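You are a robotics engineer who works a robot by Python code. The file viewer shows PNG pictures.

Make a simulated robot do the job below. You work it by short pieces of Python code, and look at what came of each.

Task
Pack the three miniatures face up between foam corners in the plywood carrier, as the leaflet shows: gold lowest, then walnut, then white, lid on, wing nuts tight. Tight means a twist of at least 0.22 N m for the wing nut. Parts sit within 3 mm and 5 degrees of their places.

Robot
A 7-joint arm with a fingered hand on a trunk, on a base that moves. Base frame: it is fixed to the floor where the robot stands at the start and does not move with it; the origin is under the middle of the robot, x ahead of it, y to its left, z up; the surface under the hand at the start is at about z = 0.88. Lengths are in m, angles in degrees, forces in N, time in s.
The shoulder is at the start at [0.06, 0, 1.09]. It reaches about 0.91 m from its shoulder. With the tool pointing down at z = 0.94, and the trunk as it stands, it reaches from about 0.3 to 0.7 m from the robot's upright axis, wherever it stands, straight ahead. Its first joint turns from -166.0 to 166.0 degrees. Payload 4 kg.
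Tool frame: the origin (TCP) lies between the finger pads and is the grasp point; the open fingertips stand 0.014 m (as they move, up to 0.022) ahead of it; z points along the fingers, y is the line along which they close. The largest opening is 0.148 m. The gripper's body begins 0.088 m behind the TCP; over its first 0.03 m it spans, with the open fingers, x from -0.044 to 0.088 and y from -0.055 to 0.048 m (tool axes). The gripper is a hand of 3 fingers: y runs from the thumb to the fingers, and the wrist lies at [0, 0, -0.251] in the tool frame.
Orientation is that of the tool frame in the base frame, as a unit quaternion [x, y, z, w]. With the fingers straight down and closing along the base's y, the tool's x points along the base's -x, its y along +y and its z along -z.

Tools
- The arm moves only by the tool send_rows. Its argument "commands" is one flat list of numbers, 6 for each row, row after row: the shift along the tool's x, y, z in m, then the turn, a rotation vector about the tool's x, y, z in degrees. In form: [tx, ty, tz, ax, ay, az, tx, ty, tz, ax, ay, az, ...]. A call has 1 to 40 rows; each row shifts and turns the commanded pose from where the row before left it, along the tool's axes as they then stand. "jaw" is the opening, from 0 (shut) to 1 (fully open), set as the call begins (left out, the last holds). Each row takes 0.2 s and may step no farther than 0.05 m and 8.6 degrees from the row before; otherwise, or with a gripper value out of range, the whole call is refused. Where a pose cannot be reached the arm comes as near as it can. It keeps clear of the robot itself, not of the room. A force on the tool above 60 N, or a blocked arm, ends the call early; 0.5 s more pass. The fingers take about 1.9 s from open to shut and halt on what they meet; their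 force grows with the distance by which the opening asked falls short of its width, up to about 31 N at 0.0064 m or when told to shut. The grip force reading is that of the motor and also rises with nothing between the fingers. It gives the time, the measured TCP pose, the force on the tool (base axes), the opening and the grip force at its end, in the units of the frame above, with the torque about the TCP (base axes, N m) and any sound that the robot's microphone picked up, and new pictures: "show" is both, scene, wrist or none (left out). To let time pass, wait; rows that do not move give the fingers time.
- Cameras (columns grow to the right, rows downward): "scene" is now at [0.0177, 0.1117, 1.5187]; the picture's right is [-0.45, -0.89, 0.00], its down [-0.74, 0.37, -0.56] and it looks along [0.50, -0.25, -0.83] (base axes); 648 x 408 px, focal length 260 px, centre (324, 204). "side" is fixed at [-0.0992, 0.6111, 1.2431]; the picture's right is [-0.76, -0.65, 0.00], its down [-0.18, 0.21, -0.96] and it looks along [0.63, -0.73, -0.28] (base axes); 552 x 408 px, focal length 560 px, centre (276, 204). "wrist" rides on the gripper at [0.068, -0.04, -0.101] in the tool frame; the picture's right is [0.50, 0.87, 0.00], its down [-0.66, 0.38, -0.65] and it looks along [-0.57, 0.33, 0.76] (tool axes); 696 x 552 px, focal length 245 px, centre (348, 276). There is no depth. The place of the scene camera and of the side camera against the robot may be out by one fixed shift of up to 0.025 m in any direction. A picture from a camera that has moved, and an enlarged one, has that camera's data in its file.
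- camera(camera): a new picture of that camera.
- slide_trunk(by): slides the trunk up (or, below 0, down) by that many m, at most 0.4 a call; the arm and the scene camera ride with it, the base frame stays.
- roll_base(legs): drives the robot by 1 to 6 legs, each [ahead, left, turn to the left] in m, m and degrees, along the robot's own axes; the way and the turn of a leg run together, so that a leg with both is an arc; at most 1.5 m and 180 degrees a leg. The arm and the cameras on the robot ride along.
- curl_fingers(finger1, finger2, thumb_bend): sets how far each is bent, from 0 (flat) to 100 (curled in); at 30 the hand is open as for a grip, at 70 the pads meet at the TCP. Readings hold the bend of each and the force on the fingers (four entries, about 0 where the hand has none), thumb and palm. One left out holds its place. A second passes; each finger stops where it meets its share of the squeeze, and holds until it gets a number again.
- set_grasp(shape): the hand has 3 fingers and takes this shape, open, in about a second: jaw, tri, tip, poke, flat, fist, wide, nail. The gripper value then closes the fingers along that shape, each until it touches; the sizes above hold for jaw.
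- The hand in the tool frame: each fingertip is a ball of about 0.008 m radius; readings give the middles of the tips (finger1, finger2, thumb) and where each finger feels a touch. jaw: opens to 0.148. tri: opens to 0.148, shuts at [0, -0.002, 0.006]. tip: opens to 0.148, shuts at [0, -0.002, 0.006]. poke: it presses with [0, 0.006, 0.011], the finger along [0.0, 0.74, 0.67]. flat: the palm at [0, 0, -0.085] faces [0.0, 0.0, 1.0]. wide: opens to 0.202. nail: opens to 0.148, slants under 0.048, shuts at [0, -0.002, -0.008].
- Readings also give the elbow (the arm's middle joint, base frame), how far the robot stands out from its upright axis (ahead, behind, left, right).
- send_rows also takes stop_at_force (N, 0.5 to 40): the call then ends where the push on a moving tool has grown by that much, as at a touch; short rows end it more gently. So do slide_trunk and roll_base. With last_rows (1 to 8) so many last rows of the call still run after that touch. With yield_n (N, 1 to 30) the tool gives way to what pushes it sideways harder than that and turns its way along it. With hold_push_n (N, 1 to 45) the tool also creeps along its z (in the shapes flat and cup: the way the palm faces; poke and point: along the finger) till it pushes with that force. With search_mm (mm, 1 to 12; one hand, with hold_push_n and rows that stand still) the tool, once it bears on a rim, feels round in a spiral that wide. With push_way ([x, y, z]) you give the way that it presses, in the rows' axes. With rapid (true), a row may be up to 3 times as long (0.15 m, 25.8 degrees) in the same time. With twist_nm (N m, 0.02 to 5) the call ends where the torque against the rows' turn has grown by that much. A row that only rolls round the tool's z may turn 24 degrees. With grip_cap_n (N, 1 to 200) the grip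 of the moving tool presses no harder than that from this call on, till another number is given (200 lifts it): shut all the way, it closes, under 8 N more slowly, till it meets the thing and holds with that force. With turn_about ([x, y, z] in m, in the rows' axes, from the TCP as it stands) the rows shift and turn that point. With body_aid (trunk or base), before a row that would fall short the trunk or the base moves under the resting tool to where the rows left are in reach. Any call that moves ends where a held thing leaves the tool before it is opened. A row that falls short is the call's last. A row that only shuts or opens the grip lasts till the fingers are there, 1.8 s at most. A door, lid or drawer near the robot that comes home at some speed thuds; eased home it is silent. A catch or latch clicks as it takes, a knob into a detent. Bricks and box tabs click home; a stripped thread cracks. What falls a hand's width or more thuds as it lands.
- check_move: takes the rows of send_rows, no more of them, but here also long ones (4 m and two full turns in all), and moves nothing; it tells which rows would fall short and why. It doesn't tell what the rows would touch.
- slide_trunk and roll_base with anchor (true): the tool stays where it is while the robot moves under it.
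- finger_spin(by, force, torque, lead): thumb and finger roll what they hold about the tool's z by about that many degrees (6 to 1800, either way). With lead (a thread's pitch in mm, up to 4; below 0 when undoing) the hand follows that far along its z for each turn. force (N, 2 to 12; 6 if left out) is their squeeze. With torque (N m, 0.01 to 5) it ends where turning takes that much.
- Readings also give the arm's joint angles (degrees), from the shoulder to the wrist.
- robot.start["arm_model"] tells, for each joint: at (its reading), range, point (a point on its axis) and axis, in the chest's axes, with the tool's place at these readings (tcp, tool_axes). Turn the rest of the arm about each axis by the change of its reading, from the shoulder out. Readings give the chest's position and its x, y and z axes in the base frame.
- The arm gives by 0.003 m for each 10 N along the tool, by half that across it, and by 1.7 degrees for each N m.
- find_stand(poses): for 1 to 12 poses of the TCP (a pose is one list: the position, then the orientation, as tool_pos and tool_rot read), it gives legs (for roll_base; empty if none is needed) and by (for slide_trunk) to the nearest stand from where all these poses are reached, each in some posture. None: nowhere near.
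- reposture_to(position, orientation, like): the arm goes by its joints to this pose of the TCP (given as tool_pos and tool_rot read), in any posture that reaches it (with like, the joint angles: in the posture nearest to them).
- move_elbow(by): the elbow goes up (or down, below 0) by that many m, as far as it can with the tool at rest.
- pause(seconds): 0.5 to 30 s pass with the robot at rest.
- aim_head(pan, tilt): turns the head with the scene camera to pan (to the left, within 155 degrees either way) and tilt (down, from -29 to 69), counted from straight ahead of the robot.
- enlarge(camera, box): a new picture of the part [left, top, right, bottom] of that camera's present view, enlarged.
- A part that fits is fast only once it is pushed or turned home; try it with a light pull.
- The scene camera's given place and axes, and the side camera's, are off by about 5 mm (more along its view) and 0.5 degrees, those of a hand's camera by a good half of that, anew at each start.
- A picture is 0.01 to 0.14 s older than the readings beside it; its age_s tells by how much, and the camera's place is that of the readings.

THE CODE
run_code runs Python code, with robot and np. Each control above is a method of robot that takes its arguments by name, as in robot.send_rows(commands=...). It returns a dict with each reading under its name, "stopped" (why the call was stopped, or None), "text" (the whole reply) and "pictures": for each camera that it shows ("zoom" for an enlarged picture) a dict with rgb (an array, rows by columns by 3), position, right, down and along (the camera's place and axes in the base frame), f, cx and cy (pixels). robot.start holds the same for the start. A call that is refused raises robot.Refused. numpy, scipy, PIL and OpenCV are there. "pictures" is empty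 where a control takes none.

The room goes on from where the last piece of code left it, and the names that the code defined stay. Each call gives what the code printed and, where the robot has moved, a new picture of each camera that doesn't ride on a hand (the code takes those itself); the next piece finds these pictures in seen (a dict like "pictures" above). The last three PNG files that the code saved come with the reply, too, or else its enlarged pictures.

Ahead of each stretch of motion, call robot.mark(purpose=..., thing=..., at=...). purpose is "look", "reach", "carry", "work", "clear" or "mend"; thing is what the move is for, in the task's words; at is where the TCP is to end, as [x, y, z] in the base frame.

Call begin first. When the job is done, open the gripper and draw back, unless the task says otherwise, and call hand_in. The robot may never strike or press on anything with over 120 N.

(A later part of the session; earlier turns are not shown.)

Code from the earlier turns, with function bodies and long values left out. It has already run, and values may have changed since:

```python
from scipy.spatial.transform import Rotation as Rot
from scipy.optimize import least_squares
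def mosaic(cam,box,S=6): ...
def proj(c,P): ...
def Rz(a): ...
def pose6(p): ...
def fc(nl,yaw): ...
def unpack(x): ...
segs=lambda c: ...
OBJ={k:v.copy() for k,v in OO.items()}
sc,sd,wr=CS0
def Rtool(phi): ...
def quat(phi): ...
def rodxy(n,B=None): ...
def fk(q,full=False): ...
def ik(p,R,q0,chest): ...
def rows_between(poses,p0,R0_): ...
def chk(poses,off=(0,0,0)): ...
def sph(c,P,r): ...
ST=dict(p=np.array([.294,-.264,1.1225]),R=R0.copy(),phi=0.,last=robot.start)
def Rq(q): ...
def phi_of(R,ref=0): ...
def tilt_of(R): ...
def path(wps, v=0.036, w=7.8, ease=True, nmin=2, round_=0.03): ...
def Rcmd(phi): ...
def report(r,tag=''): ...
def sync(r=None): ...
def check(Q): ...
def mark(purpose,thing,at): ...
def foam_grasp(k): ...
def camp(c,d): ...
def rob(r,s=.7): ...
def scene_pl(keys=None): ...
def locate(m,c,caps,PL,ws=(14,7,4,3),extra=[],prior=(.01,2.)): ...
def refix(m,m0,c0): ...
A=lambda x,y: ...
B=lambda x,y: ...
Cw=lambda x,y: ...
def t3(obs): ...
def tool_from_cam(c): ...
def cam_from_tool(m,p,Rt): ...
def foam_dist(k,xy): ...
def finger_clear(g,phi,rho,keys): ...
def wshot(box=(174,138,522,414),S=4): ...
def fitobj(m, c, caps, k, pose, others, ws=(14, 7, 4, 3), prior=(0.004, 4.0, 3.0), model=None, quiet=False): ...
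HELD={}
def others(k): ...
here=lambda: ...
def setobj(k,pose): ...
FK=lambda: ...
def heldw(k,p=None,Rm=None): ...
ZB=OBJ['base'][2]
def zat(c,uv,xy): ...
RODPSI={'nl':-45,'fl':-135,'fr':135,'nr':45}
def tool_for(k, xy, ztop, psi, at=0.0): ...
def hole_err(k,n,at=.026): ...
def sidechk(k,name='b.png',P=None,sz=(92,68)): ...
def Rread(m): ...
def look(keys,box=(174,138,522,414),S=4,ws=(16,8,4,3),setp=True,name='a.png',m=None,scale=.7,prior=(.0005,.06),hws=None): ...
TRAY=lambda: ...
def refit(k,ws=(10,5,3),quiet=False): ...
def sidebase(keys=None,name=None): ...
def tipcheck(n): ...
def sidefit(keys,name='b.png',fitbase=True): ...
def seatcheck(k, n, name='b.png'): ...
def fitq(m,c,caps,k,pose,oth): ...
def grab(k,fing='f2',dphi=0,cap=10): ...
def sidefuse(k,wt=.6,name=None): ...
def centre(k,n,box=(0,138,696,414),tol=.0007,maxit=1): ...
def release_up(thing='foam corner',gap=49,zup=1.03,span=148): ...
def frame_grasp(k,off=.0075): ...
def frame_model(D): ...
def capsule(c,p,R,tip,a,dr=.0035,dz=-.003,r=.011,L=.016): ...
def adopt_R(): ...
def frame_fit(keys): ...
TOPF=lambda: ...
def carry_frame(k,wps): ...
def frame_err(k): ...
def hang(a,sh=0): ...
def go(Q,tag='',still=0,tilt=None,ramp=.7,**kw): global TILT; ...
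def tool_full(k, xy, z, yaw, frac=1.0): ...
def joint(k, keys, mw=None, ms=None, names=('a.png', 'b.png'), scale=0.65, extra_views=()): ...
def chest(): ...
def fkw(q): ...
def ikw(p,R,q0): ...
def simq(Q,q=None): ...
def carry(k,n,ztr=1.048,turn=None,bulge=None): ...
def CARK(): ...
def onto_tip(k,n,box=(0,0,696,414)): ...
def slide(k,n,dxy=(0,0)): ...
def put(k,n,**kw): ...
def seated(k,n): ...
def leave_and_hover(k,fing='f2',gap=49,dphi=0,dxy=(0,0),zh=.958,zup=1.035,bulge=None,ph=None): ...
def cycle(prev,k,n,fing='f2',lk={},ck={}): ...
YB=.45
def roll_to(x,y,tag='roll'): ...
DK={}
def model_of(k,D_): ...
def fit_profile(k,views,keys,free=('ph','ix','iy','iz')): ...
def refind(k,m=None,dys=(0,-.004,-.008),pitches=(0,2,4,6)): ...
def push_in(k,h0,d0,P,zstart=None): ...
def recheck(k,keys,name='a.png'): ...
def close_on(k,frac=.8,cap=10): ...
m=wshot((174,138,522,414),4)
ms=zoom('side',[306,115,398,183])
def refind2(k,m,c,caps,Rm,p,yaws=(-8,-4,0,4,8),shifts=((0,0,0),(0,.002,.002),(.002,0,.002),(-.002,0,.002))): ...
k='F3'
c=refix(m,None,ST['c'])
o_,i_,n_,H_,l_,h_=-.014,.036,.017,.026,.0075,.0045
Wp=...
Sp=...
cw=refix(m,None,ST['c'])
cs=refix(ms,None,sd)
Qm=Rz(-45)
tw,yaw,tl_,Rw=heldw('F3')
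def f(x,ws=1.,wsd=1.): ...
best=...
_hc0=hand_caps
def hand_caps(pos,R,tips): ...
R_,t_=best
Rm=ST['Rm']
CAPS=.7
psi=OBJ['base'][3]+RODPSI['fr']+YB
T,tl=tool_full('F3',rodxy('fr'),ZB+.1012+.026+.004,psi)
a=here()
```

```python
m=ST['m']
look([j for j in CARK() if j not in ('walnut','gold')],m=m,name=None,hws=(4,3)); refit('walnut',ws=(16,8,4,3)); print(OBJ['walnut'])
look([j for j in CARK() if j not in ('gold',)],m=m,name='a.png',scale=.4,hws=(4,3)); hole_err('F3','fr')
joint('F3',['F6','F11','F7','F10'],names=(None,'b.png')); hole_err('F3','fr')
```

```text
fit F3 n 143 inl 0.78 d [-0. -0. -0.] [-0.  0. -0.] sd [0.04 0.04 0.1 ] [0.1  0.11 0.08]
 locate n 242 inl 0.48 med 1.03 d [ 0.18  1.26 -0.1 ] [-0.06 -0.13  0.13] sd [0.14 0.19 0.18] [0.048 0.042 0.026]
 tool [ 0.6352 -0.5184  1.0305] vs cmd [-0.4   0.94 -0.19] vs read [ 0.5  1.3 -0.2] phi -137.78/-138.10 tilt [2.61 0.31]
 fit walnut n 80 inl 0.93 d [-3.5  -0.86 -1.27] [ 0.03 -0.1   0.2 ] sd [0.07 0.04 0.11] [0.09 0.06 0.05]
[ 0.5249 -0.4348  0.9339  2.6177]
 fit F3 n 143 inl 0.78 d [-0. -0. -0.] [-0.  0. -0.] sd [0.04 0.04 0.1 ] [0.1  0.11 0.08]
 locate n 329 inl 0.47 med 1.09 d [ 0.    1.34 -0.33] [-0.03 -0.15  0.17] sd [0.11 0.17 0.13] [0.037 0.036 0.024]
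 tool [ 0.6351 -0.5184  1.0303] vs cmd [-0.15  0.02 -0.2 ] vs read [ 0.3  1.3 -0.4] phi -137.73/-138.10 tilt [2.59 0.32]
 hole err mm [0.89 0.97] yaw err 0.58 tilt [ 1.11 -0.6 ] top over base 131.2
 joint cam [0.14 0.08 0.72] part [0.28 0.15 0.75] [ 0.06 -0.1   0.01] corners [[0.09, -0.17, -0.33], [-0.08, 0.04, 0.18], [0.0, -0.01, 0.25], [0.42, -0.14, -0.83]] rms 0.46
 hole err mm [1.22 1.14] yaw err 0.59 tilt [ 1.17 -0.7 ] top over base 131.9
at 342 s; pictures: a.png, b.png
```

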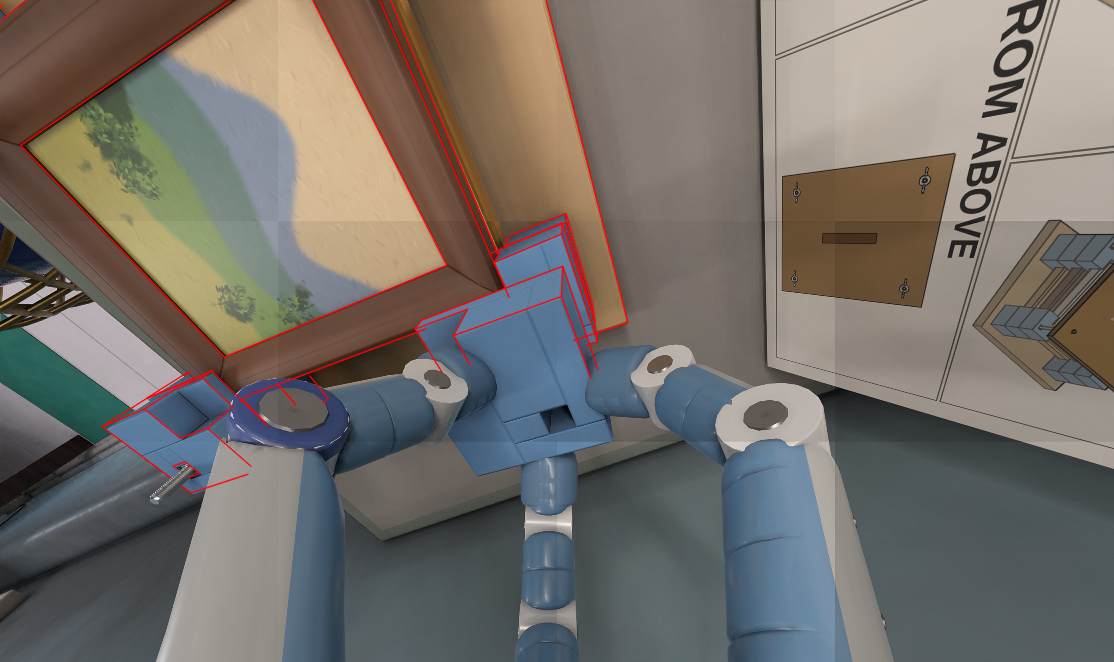

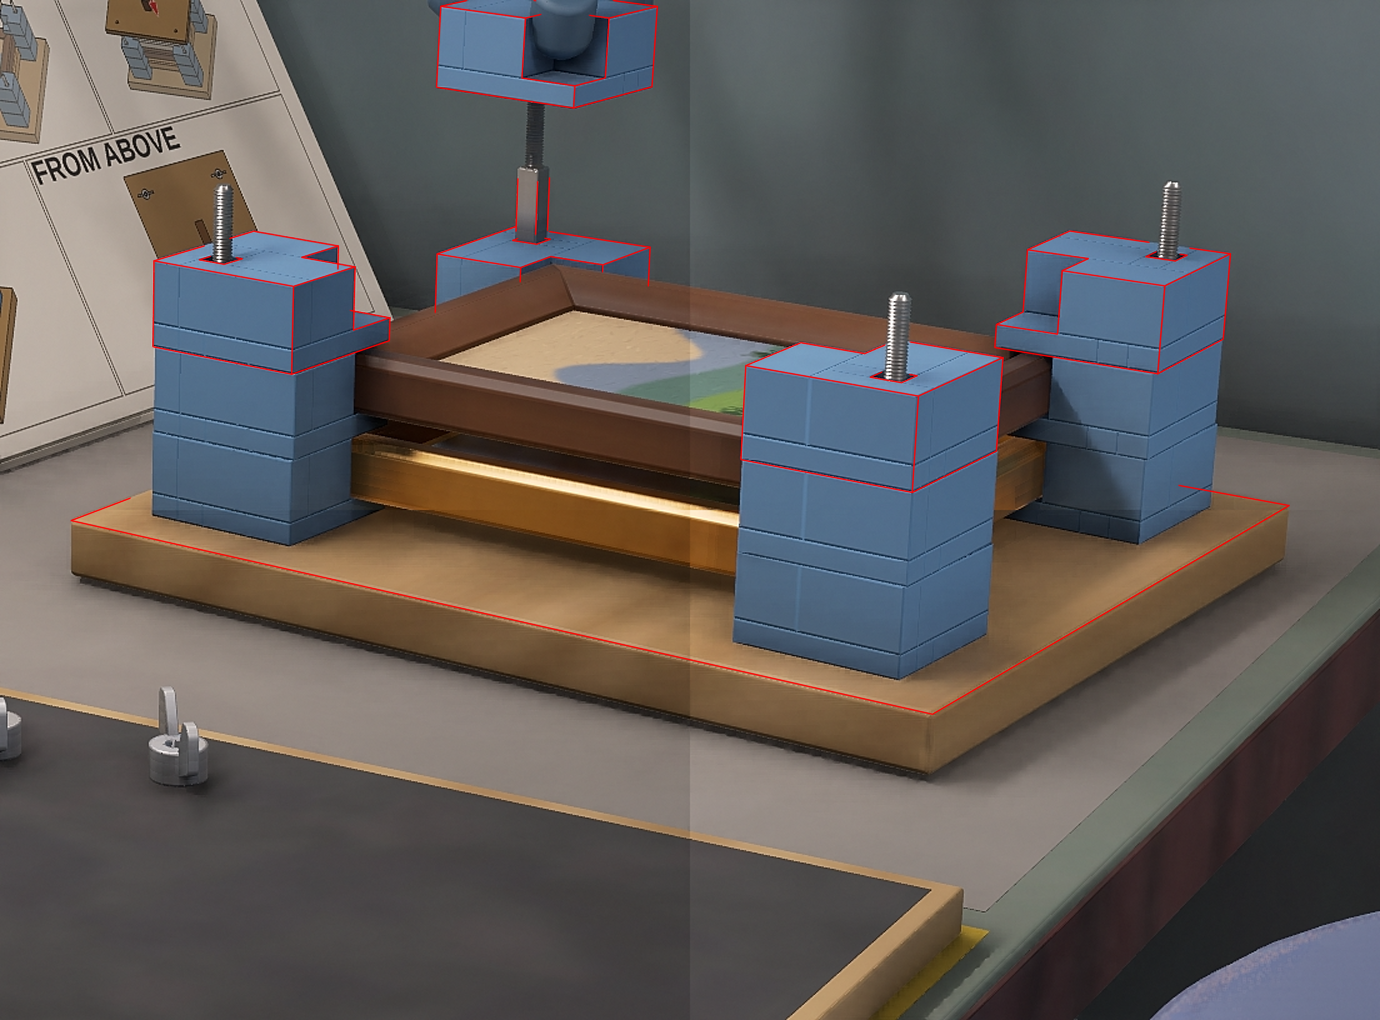

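```python
OBJ['walnut']=np.array([.5266,-.4344,.9339,2.45])
CF=lambda:[j for j in CARK() if j not in ('walnut','gold','white')]
ST['p']=ST['p']+[0,-.0003,0]; ST['pm']=ST['pm']+[0,-.0003,0]
T,tl=tool_full('F3',rodxy('fr'),ZB+.105,psi,frac=.8); print(T,tl)
a=np.r_[T[:2],ST['p'][2]-.0005,T[3]]
r=go([a]+list(np.linspace(a-[0,0,.002,0],T,6)),'onto tip',tilt=tl,ramp=.15,stop_at_force=4)
look(CF(),box=(0,0,696,414),name='a.png',scale=.4,hws=(8,5,3)); hole_err('F3','fr')
joint('F3',['F6','F11'],names=(None,None)); hole_err('F3','fr'); sidechk('F3');
```

```text
[   0.6344   -0.5189    1.0041 -138.254 ] [1.6329 0.9484]
onto tip t 343.6 pos [0.635, -0.5201, 1.0056] d(mm) [ 0.6 -1.2  1.5] phi -137.91/-138.25 tilt [1.69 1.02] F [0.2, 0.2, 0.5] T [0.0, 0.02, 0.02] gap 0.0371 gf 9.8 ff [4.1, 5.4, 0.0, 0.1, 12.6, 0.0]  
 fit F3 n 137 inl 0.84 d [-0.16 -0.14  0.11] [-0.3   0.74 -0.77] sd [0.05 0.05 0.11] [0.1  0.14 0.09]
 locate n 297 inl 0.59 med 0.68 d [ 0.63  0.47 -0.73] [-0.01 -0.01 -0.06] sd [0.12 0.14 0.15] [0.044 0.035 0.022]
 tool [ 0.6356 -0.5195  1.0045] vs cmd [ 1.16 -0.59  0.47] vs read [ 0.7  0.5 -0.7] phi -137.97/-138.25 tilt [1.77 0.89]
 hole err mm [ 0.69 -0.72] yaw err -0.40 tilt [0.03 0.69] top over base 105.6
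 joint cam [-0.15  0.    0.23] part [-0.16  0.1   0.2 ] [ 0.11 -0.05 -0.02] corners [[-0.13, 0.09, -0.17], [0.12, -0.28, 0.19]] rms 0.48
 hole err mm [ 0.56 -0.57] yaw err -0.42 tilt [0.14 0.63] top over base 105.8
at 344 s; pictures: scene, side, a.png, b.png
```

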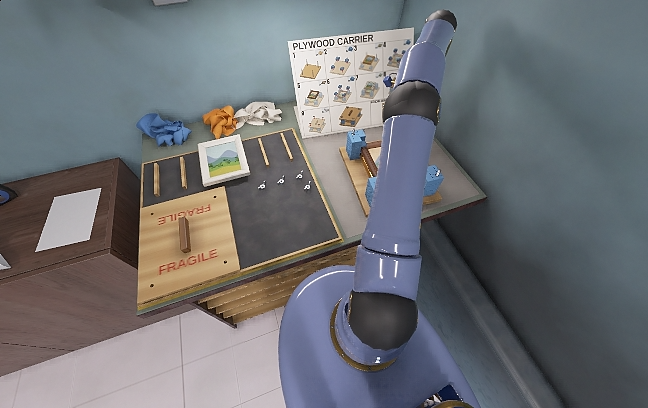

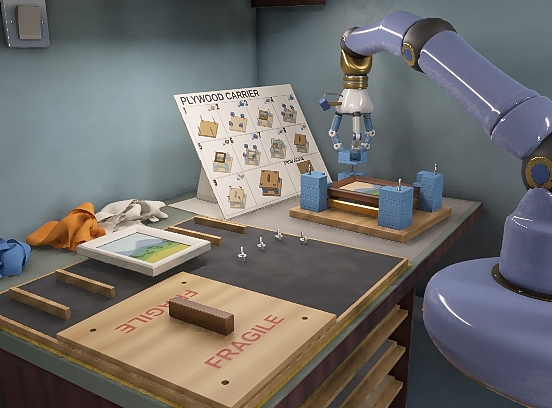

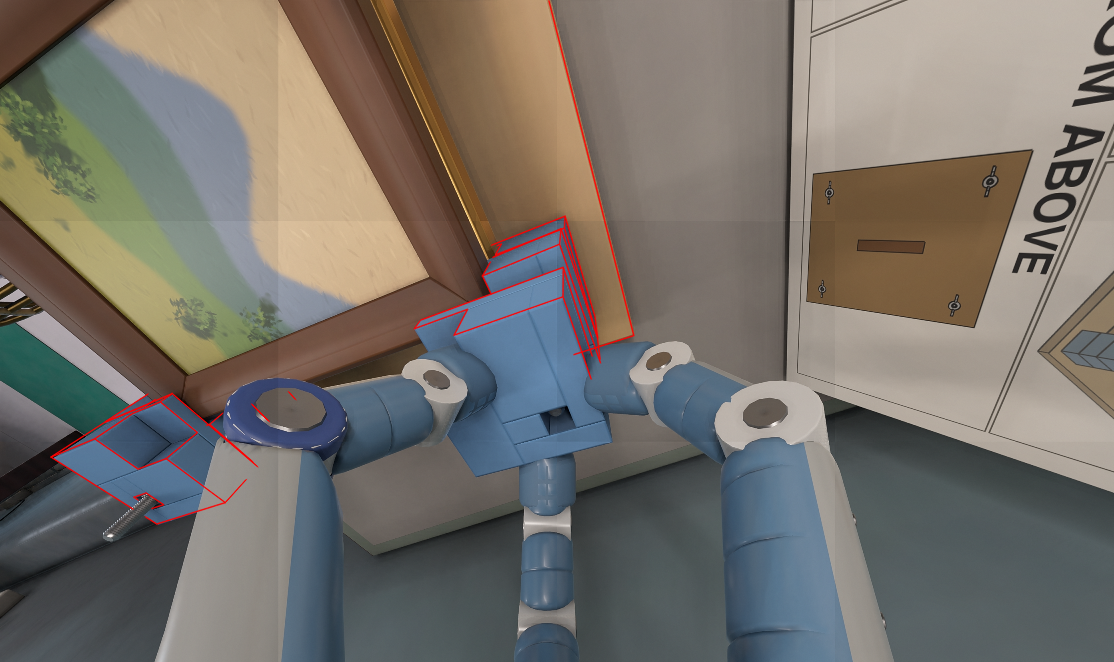

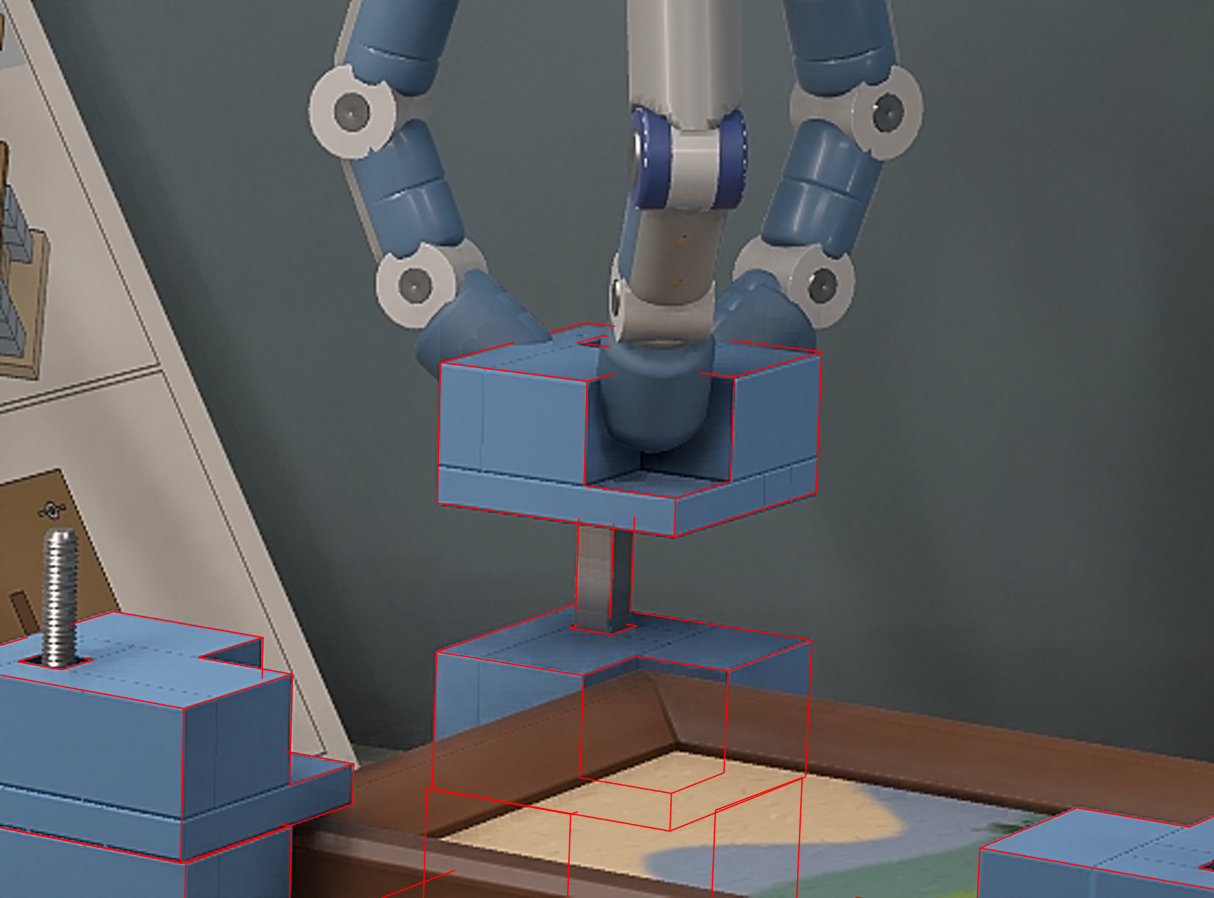

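```python
ok=slide('F3','fr',dxy=(.0001,-.0001)); print(ok)
look(CF(),box=(0,0,696,414),name=None,hws=(8,5,3)); hole_err('F3','fr')
joint('F3',['F6','F11'],names=(None,None)); hole_err('F3','fr'); sidechk('F3');
```

```text
slide t 345.7 pos [0.6335, -0.5196, 0.9778] d(mm) [-1.5 -0.6  0.4] phi -137.55/-137.38 tilt [1.63 0.88] F [-0.2, 0.8, 1.6] T [-0.01, -0.05, -0.01] gap 0.0367 gf 10.7 ff [3.7, 5.8, 0.1, 0.0, 12.4, 0.0]  
 short of seat by 0.4 mm
True
 fit F3 n 127 inl 0.80 d [ 0.07 -0.14  0.36] [-0.31 -0.35 -0.47] sd [0.05 0.05 0.12] [0.1  0.15 0.08]
 locate n 308 inl 0.60 med 0.63 d [ 0.5   0.53 -1.12] [ 0.03  0.05 -0.04] sd [0.1  0.13 0.15] [0.045 0.036 0.019]
 tool [ 0.6338 -0.5189  0.9768] vs cmd [-1.1   0.13 -0.58] vs read [ 0.4  0.5 -1.1] phi -137.57/-137.38 tilt [1.75 0.99]
 hole err mm [-0.83 -0.29] yaw err -0.41 tilt [-0.22  0.41] top over base 78.3
 joint cam [0.29 0.05 0.17] part [0.31 0.11 0.31] [ 0.05 -0.05  0.02] corners [[0.1, -0.23, -0.12], [-0.05, 0.06, -0.03]] rms 0.46
 hole err mm [-0.49 -0.15] yaw err -0.39 tilt [-0.17  0.36] top over base 78.6
at 346 s; pictures: scene, side, b.png
```

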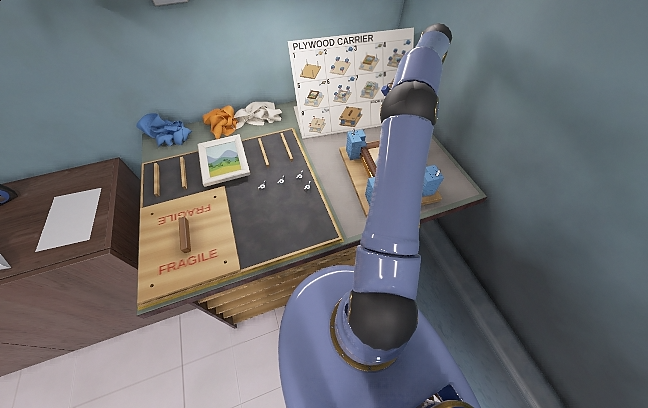

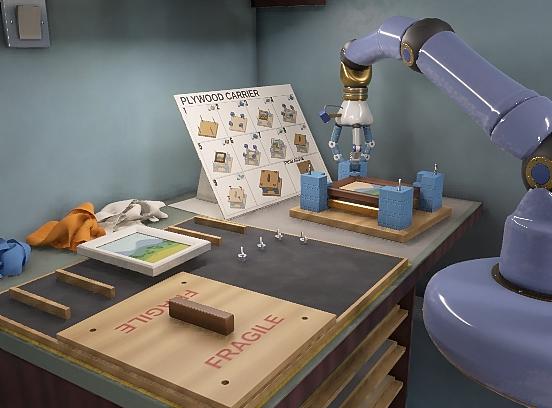

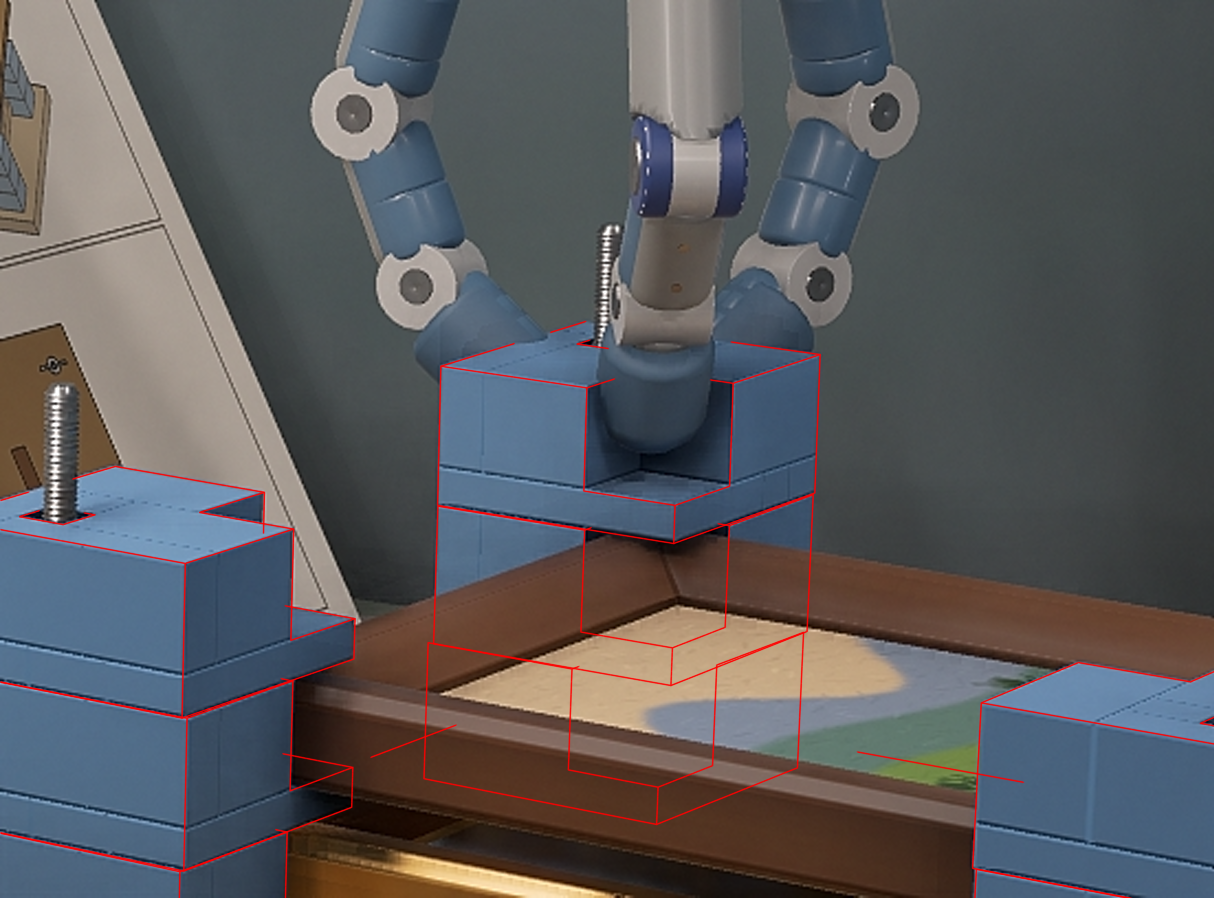

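```python
CAPS=1.
seated('F3','fr')
p=ST['p'].copy(); ph0=ST['phi']
mark('clear','foam corner',[p[0],p[1],1.035])
r=go([here()]*2+list(path([[p[0],p[1],1.02,ph0],[p[0]-.012,p[1]+.02,1.038,ph0]],v=.035,round_=.008)),'release',jaw=58/148)
sidefit(TOPF(),name='c.png')
g,ph=frame_grasp('white',.042); print(g,ph)
mark('reach','white miniature',[*g,.9165])
p=ST['p'].copy(); ph0=ST['phi']
Q=path([[.60,-.25,1.04,ph0+(ph-ph0)*.45],[g[0],g[1]-.03,.985,ph],[*g,.958,ph]],round_=.06)
c=check(Q); print(len(Q),c,simq(Q))
if 'every row' in c and not r['stopped']:
    r=robot.set_grasp(shape='wide'); report(r,'wide')
    r=go(Q,'hover',jaw=177/202,tilt=(0,0))
    look(['lid','N0','N1','white'],box=(0,0,696,414),name=None)
    refit('white'); 
    look(['white','lid','N0','N1'],box=(0,0,696,414),name='a.png',scale=.45,m=ST['m'])
    print(OBJ['white'])
```

```text
release t 348.8 pos [0.6223, -0.5, 1.038] d(mm) [ 0.2 -1.2  0. ] phi -137.55/-137.38 tilt [1.63 0.88] F [-0.1, -0.3, 0.8] T [0.0, 0.02, 0.01] gap 0.0568 gf 0.1 ff [0.0, 0.1, 0.0, 0.1, 0.0, 0.0]  
 fit base n 28 inl 0.93 d [ 0.2   0.32 -0.44] [-0.25  0.08 -0.16] sd [0.79 0.95 0.48] [0.24 0.14 0.32]
 fit F10 n 115 inl 0.95 d [ 0.32  0.09 -0.03] [-0.23  0.04 -0.96] sd [0.23 0.42 0.14] [0.16 0.16 0.21]
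   F10 nl off [0.8 0.1] top 78.4 yaw -1.0
 fit F11 n 119 inl 0.91 d [ 0.03 -0.04 -0.07] [-0.25  0.01 -0.44] sd [0.22 0.44 0.13] [0.17 0.18 0.22]
   F11 nr off [ 0.4 -0.1] top 78.3 yaw 0.9
 fit F7 n 116 inl 0.99 d [ 0.01 -0.01 -0.01] [-0.16 -0.14  0.02] sd [0.29 0.39 0.14] [0.16 0.17 0.26]
   F7 fl off [0.5 0.2] top 78.5 yaw -1.1
 fit F3 n 110 inl 0.81 d [-0.1  -0.11  0.  ] [-0.11 -0.07 -0.04] sd [0.29 0.42 0.13] [0.18 0.19 0.32]
   F3 fr off [-0.1 -0.1] top 78.4 yaw -0.0
[0.6291 0.0699] -82.10386268404882
19 every row is in reach (array([-17.,  53.,  -7.,  53.,   5.,  74.,  19.]), 0.0)
wide t 349.7 pos [0.6224, -0.4999, 1.0379] d(mm) [ 0.3 -1.1 -0.1] phi -137.55/-137.38 tilt [1.63 0.88] F [-0.3, 0.2, 0.1] T [-0.02, 0.02, 0.02] gap 0.1761 gf 0.1 ff [0.0, 0.0, 0.1, 0.2, 0.0, 0.2]  
hover t 354.8 pos [0.6296, 0.0681, 0.9601] d(mm) [ 0.5 -1.8  2.1] phi -82.05/-82.10 tilt [0.16 0.01] F [0.3, 0.8, -0.3] T [-0.01, 0.03, -0.02] gap 0.177 gf 0.1 ff [0.1, 0.0, 0.0, 0.0, 0.0, 0.0]  
 locate n 186 inl 0.75 med 0.49 d [-0.39  0.61 -0.57] [-0.05  0.04 -0.06] sd [0.1  0.09 0.09] [0.038 0.025 0.018]
 tool [0.6288 0.0686 0.9595] vs cmd [-0.24 -1.29  1.47] vs read [-0.5  0.6 -0.6] phi -82.14/-82.10 tilt [0.03 0.04]
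 fit white n 115 inl 0.83 d [ 0.05 -0.04 -0.08] [-0.01 -0.05  0.1 ] sd [0.04 0.03 0.08] [0.07 0.07 0.04]
 locate n 185 inl 0.74 med 0.39 d [-0.41  0.58 -0.53] [-0.05  0.04 -0.07] sd [0.11 0.08 0.09] [0.037 0.025 0.018]
 tool [0.6288 0.0686 0.9595] vs cmd [-0.01 -0.02  0.03] vs read [-0.5  0.6 -0.6] phi -82.14/-82.10 tilt [0.03 0.03]
[0.6707 0.0757 0.9108 7.9949]
at 355 s; pictures: scene, side, c.png, a.png
```

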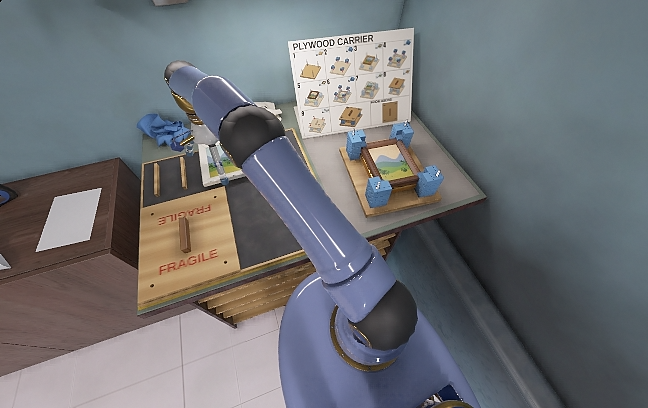

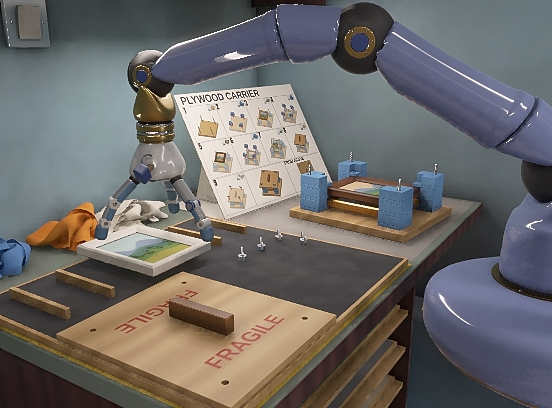

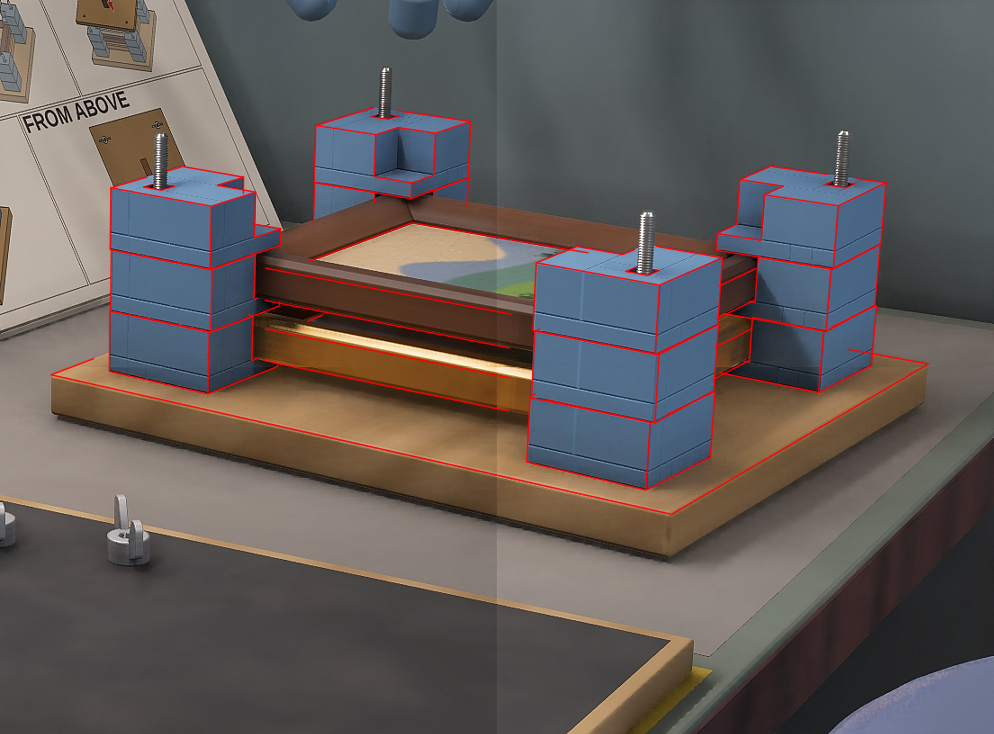

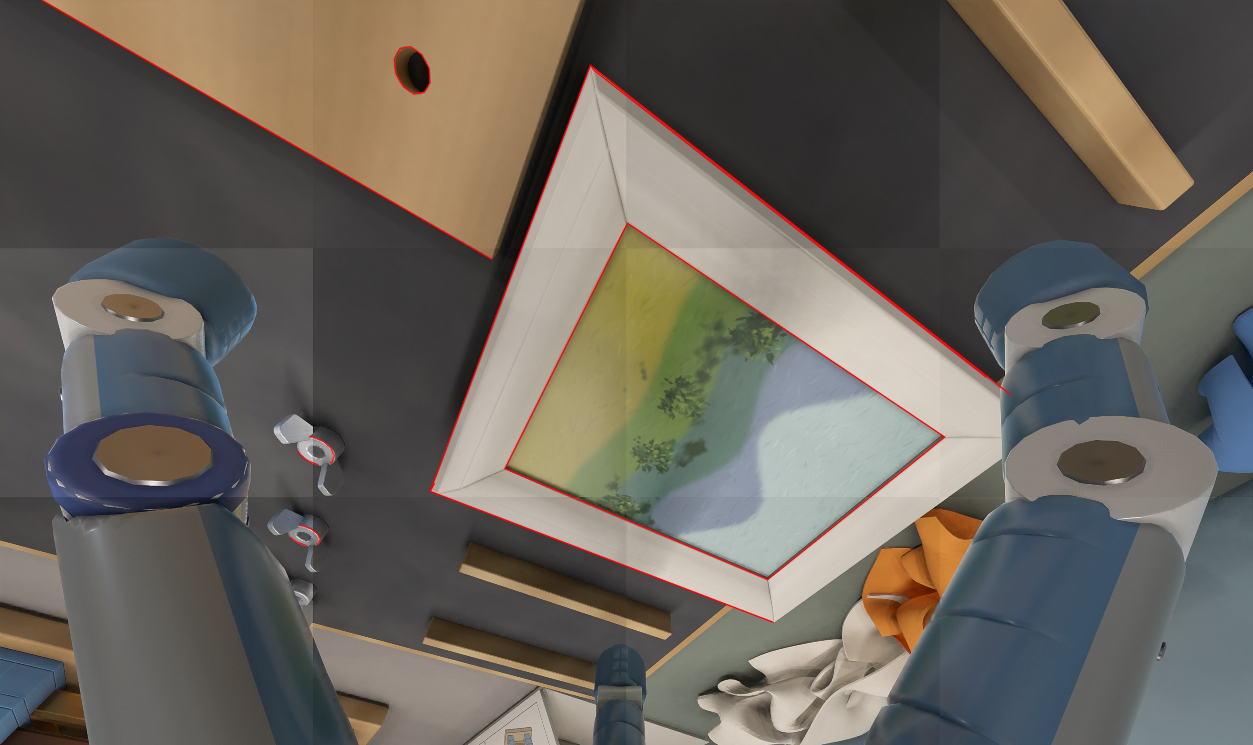

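```python
k='white'; g,ph=frame_grasp(k,.042)
zs=[.953,.944,.936,.931,.926,.921,.918,.9165]
r=go([np.r_[g,z,ph] for z in zs],'down',stop_at_force=3,grip_cap_n=24)
if not r['stopped']:
    look(['white','lid','N0','N1'],box=(0,0,696,414),name=None); print((ST['pm'][:2]-g)*1e3)
    dd,o,cw=fit_profile('white',[(ST['m'],ST['c']),(lambda ms:(ms,refix(ms,None,sd)))(mosaic('side',[46,170,230,306]))],['lid'])
    DK['white']={k_:float(v) for k_,v in dd.items()}; OBJ['white']=o
    fxy,fyaw=frame_fit(TOPF())
    if np.linalg.norm(ST['pm'][:2]-g)<.0025:
        r=robot.curl_fingers(finger1=55,finger2=55); report(r,'pinch'); print(r['bend'],r['fingertips'])
        R_,t_=pose6(OBJ[k]); Rt=ST['Rm']; HELD[k]=(Rt.T@R_,Rt.T@(t_-ST['pm'])+[0,-.004,.001])
        if min(r['finger forces'][:2])>7:
            p=ST['p'].copy()
            mark('carry','white miniature',[fxy[0]-.038,fxy[1],ZB+.052+.0075+.009])
            r=go([np.r_[p[:2],p[2]+dz,ST['phi']] for dz in (.002,.007,.015,.023,.027)],'lift')
            H0=HELD[k]; look(['lid','N0','N1'],box=(0,0,696,414),name=None); HELD[k]=H0
            refind(k,dys=(-.002,0,.002),pitches=(-3,0,3))
            joint(k,['lid'],ms=mosaic('side',[46,170,230,306]),scale=.4); print(heldw(k)[:3],HELD[k][1])
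```

```text
down t 357.2 pos [0.6296, 0.0706, 0.916] d(mm) [ 0.5  0.8 -0.5] phi -82.05/-82.01 tilt [0.08 0.09] F [-0.5, -0.7, 0.5] T [0.05, 0.0, -0.01] gap 0.177 gf 0.0 ff [0.0, 0.0, 0.0, 0.0, 0.0, 0.0]  
 locate n 142 inl 0.60 med 0.60 d [ 0.23  0.36 -0.24] [ 0.03 -0.03  0.01] sd [0.08 0.08 0.07] [0.037 0.037 0.023]
 tool [0.6294 0.0706 0.9156] vs cmd [ 0.26  0.73 -0.94] vs read [ 0.3  0.4 -0.2] phi -82.15/-82.01 tilt [0.06 0.11]
[0.2617 0.7345]
[ 0.18 -0.06 -0.03  0.02  0.15  0.06  0.01 -0.05  0.01  0.09  0.02 -0.03 -0.02] rms 0.47854758054152846
 best frame offset [ 0.09 -0.11 -0.04] least gap 0.47 mm
pinch t 358.2 pos [0.6301, 0.0704, 0.9166] d(mm) [ 0.7 -0.2  1. ] phi -82.05/-82.01 tilt [ 0.01 -0.16] F [1.6, 0.0, 2.2] T [0.0, -0.08, -0.03] gap 0.1412 gf 10.3 ff [10.0, 10.1, 0.1, 0.0, 0.0, 0.0]  
[27.0, 26.0, 13.0] [[0.0768, 0.0407, 0.0019], [-0.0768, 0.0414, 0.0022], [-0.0001, -0.0961, -0.0028]]
lift t 359.5 pos [0.6297, 0.0704, 0.9416] d(mm) [ 0.3 -0.2 -1. ] phi -81.97/-82.01 tilt [-0.1   0.24] F [0.1, -0.4, -2.4] T [-0.02, 0.07, 0.0] gap 0.1409 gf 11.4 ff [10.8, 10.8, 0.0, 0.0, 0.0, 0.0]  
 fit white n 74 inl 0.91 d [-1.03  0.48 -0.12] [-0.1   1.11 -0.01] sd [0.02 0.04 0.08] [0.1  0.07 0.03]
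 locate n 67 inl 0.75 med 0.53 d [0.15 0.17 0.  ] [ 0.04  0.05 -0.05] sd [0.16 0.12 0.21] [0.05  0.048 0.049]
 tool [0.6295 0.0702 0.9422] vs cmd [ 0.1  -0.33 -0.36] vs read [0.1 0.  0.1] phi -82.13/-82.01 tilt [0.07 0.12]
 refind (74, 0.9054054054054054) (-0.002, 0)
(array([0.666 , 0.0752, 0.9363]), np.float64(7.983209186359871), array([-0.0921,  1.1236])) [-0.0001  0.0369  0.0058]
 joint cam [ 0.01 -0.   -0.01] part [-0.02  0.09  0.01] [ 0.18  0.08 -0.01] corners [[-0.09, 0.01, 0.02]] rms 0.40
(array([0.666 , 0.0753, 0.9363]), np.float64(7.980210308489848), array([0.0861, 1.2027])) [-0.      0.0369  0.0057]
at 360 s; pictures: scene, side, a.png, b.png
```

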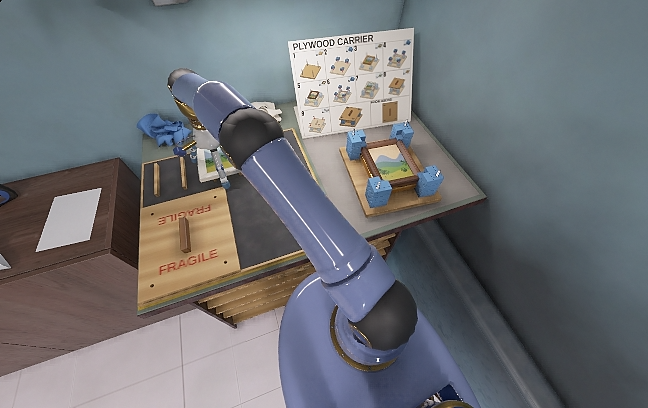

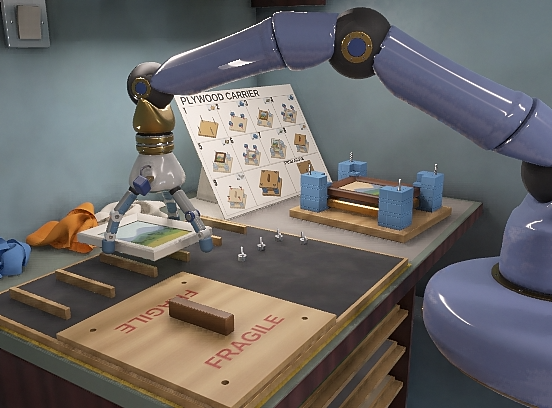

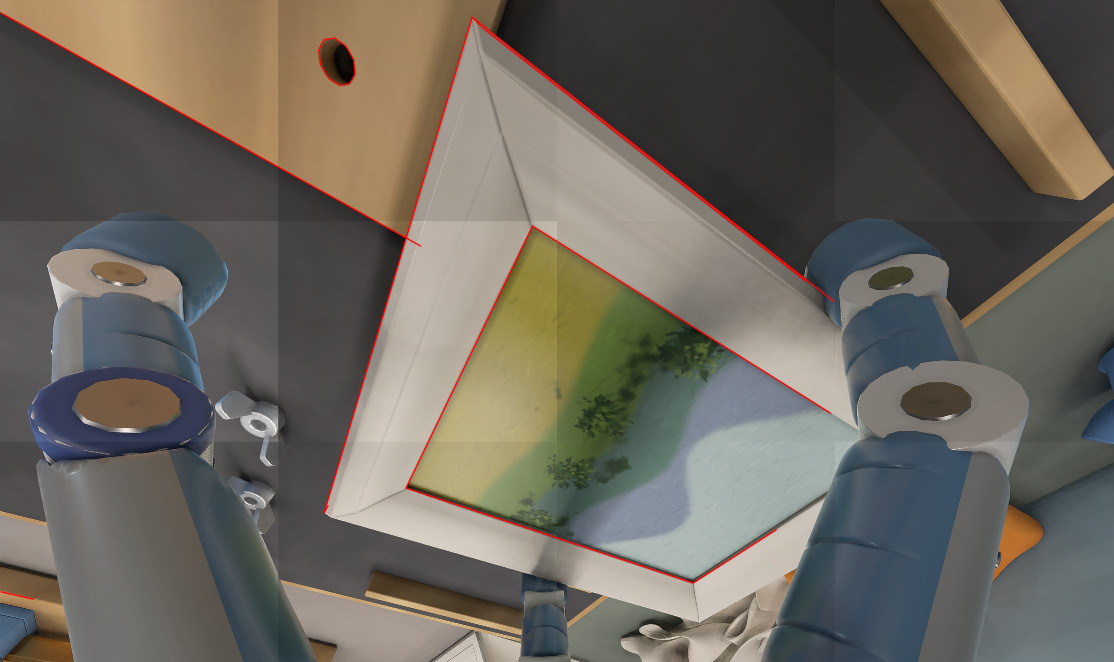

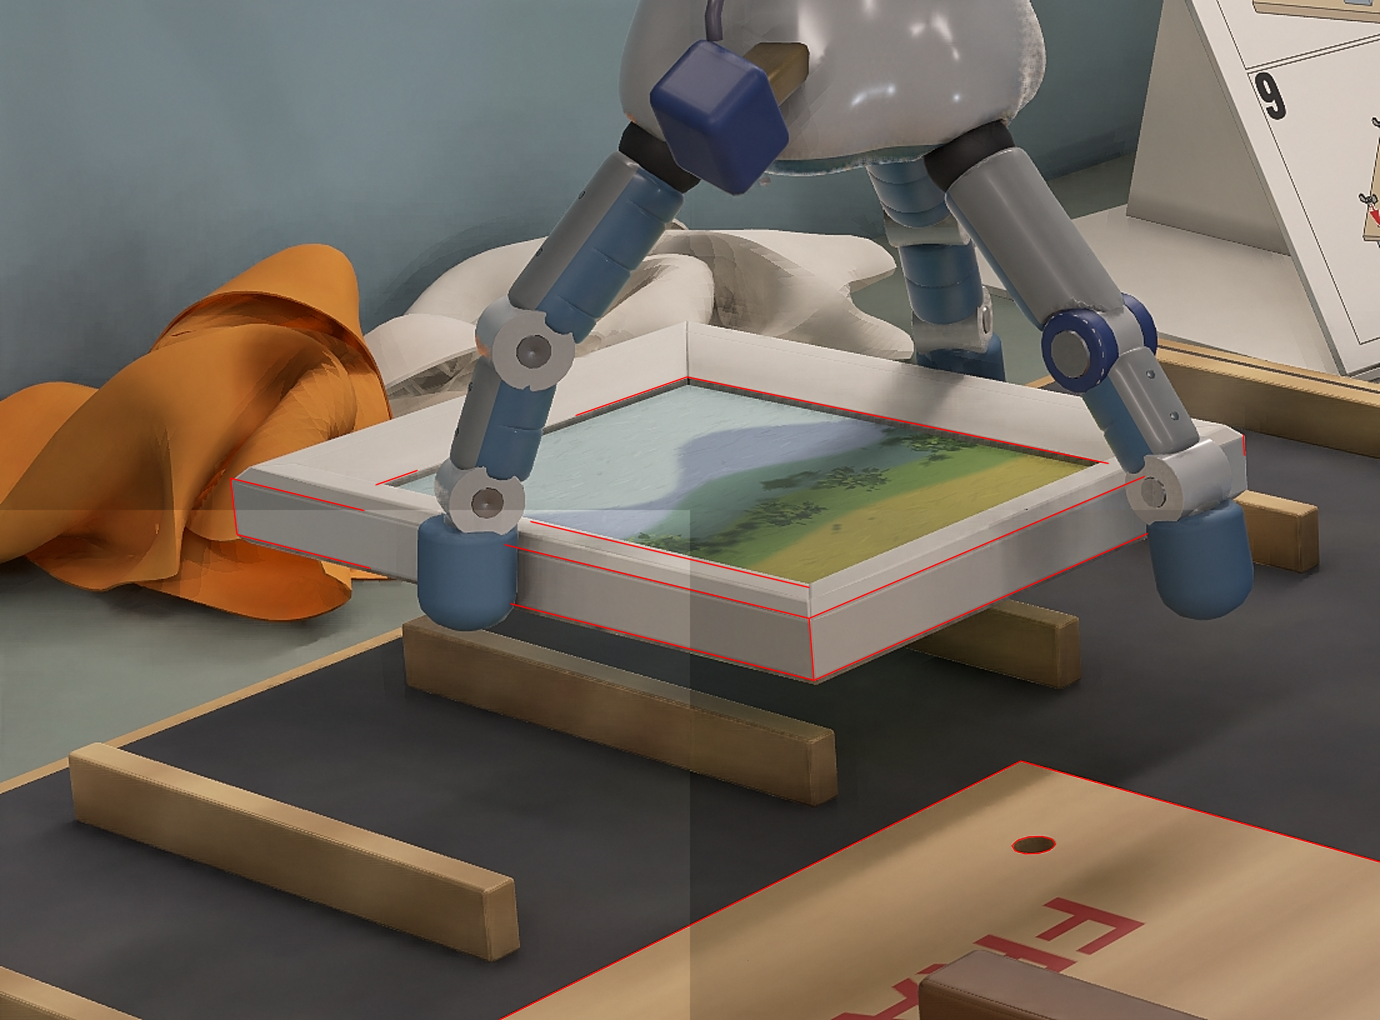

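```python
T,tl=tool_full('white',fxy,ZB+.0784+.011,fyaw,frac=.6); print(T,tl)
p=ST['p'].copy(); ph0=ST['phi']
Q=path([[p[0]-.003,p[1]-.01,.985,ph0],[T[0]+.03,-.19,1.042,T[3]],[T[0],-.33,1.042,T[3]],[T[0],T[1],1.042,T[3]],T],v=.032,round_=.02)
c=check(Q); print(len(Q),c,simq(Q))
if 'every row' in c:
    r=go(Q,'carry',tilt=tl)
    look(CF(),box=(0,0,696,414),name=None)
    joint('white',TOPF(),scale=.4); fxy,fyaw=frame_fit(TOPF()); frame_err('white'); print(HELD['white'][1])
```

```text
[  0.4896  -0.436    0.9951 -87.7917] [-0.1241 -0.7128]
21 every row is in reach (array([ 23.,  22., -24., 103.,  10.,  58., -38.]), 0.0)
carry t 364.2 pos [0.4909, -0.4373, 0.9952] d(mm) [ 1.3 -1.3  0.1] phi -87.89/-87.79 tilt [ 0.01 -0.49] F [-1.0, 0.6, -1.9] T [-0.03, 0.09, -0.04] gap 0.1409 gf 10.2 ff [10.6, 10.7, 0.0, 0.0, 0.1, 0.0]  
 fit white n 72 inl 0.69 d [ 0.35 -0.01 -1.61] [-0.51 -0.47  0.05] sd [0.02 0.05 0.09] [0.16 0.08 0.04]
 locate n 230 inl 0.62 med 0.76 d [-0.57  0.51  0.4 ] [ 0.04 -0.13 -0.06] sd [0.07 0.06 0.05] [0.026 0.014 0.013]
 tool [ 0.4905 -0.4365  0.9953] vs cmd [ 0.9  -0.46  0.27] vs read [-0.3  0.6  0.4] phi -87.81/-87.79 tilt [ 0.1  -0.59]
 joint cam [-0.05  0.02  0.06] part [0.01 0.02 0.75] [ 0.18 -0.79 -0.08] corners [[-0.12, -0.11, 0.64], [-0.03, -0.16, 0.4], [0.02, 0.01, 0.25], [-0.02, 0.01, 0.02]] rms 0.44
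 best frame offset [ 0.15 -0.02 -0.1 ] least gap 0.56 mm
 frame err [ 1.2  -0.47] yaw 0.12 tilt [-0.14 -0.8 ] bottom over base 88.8
[-0.0001  0.0373  0.0066]
at 364 s; pictures: scene, side, a.png, b.png
```

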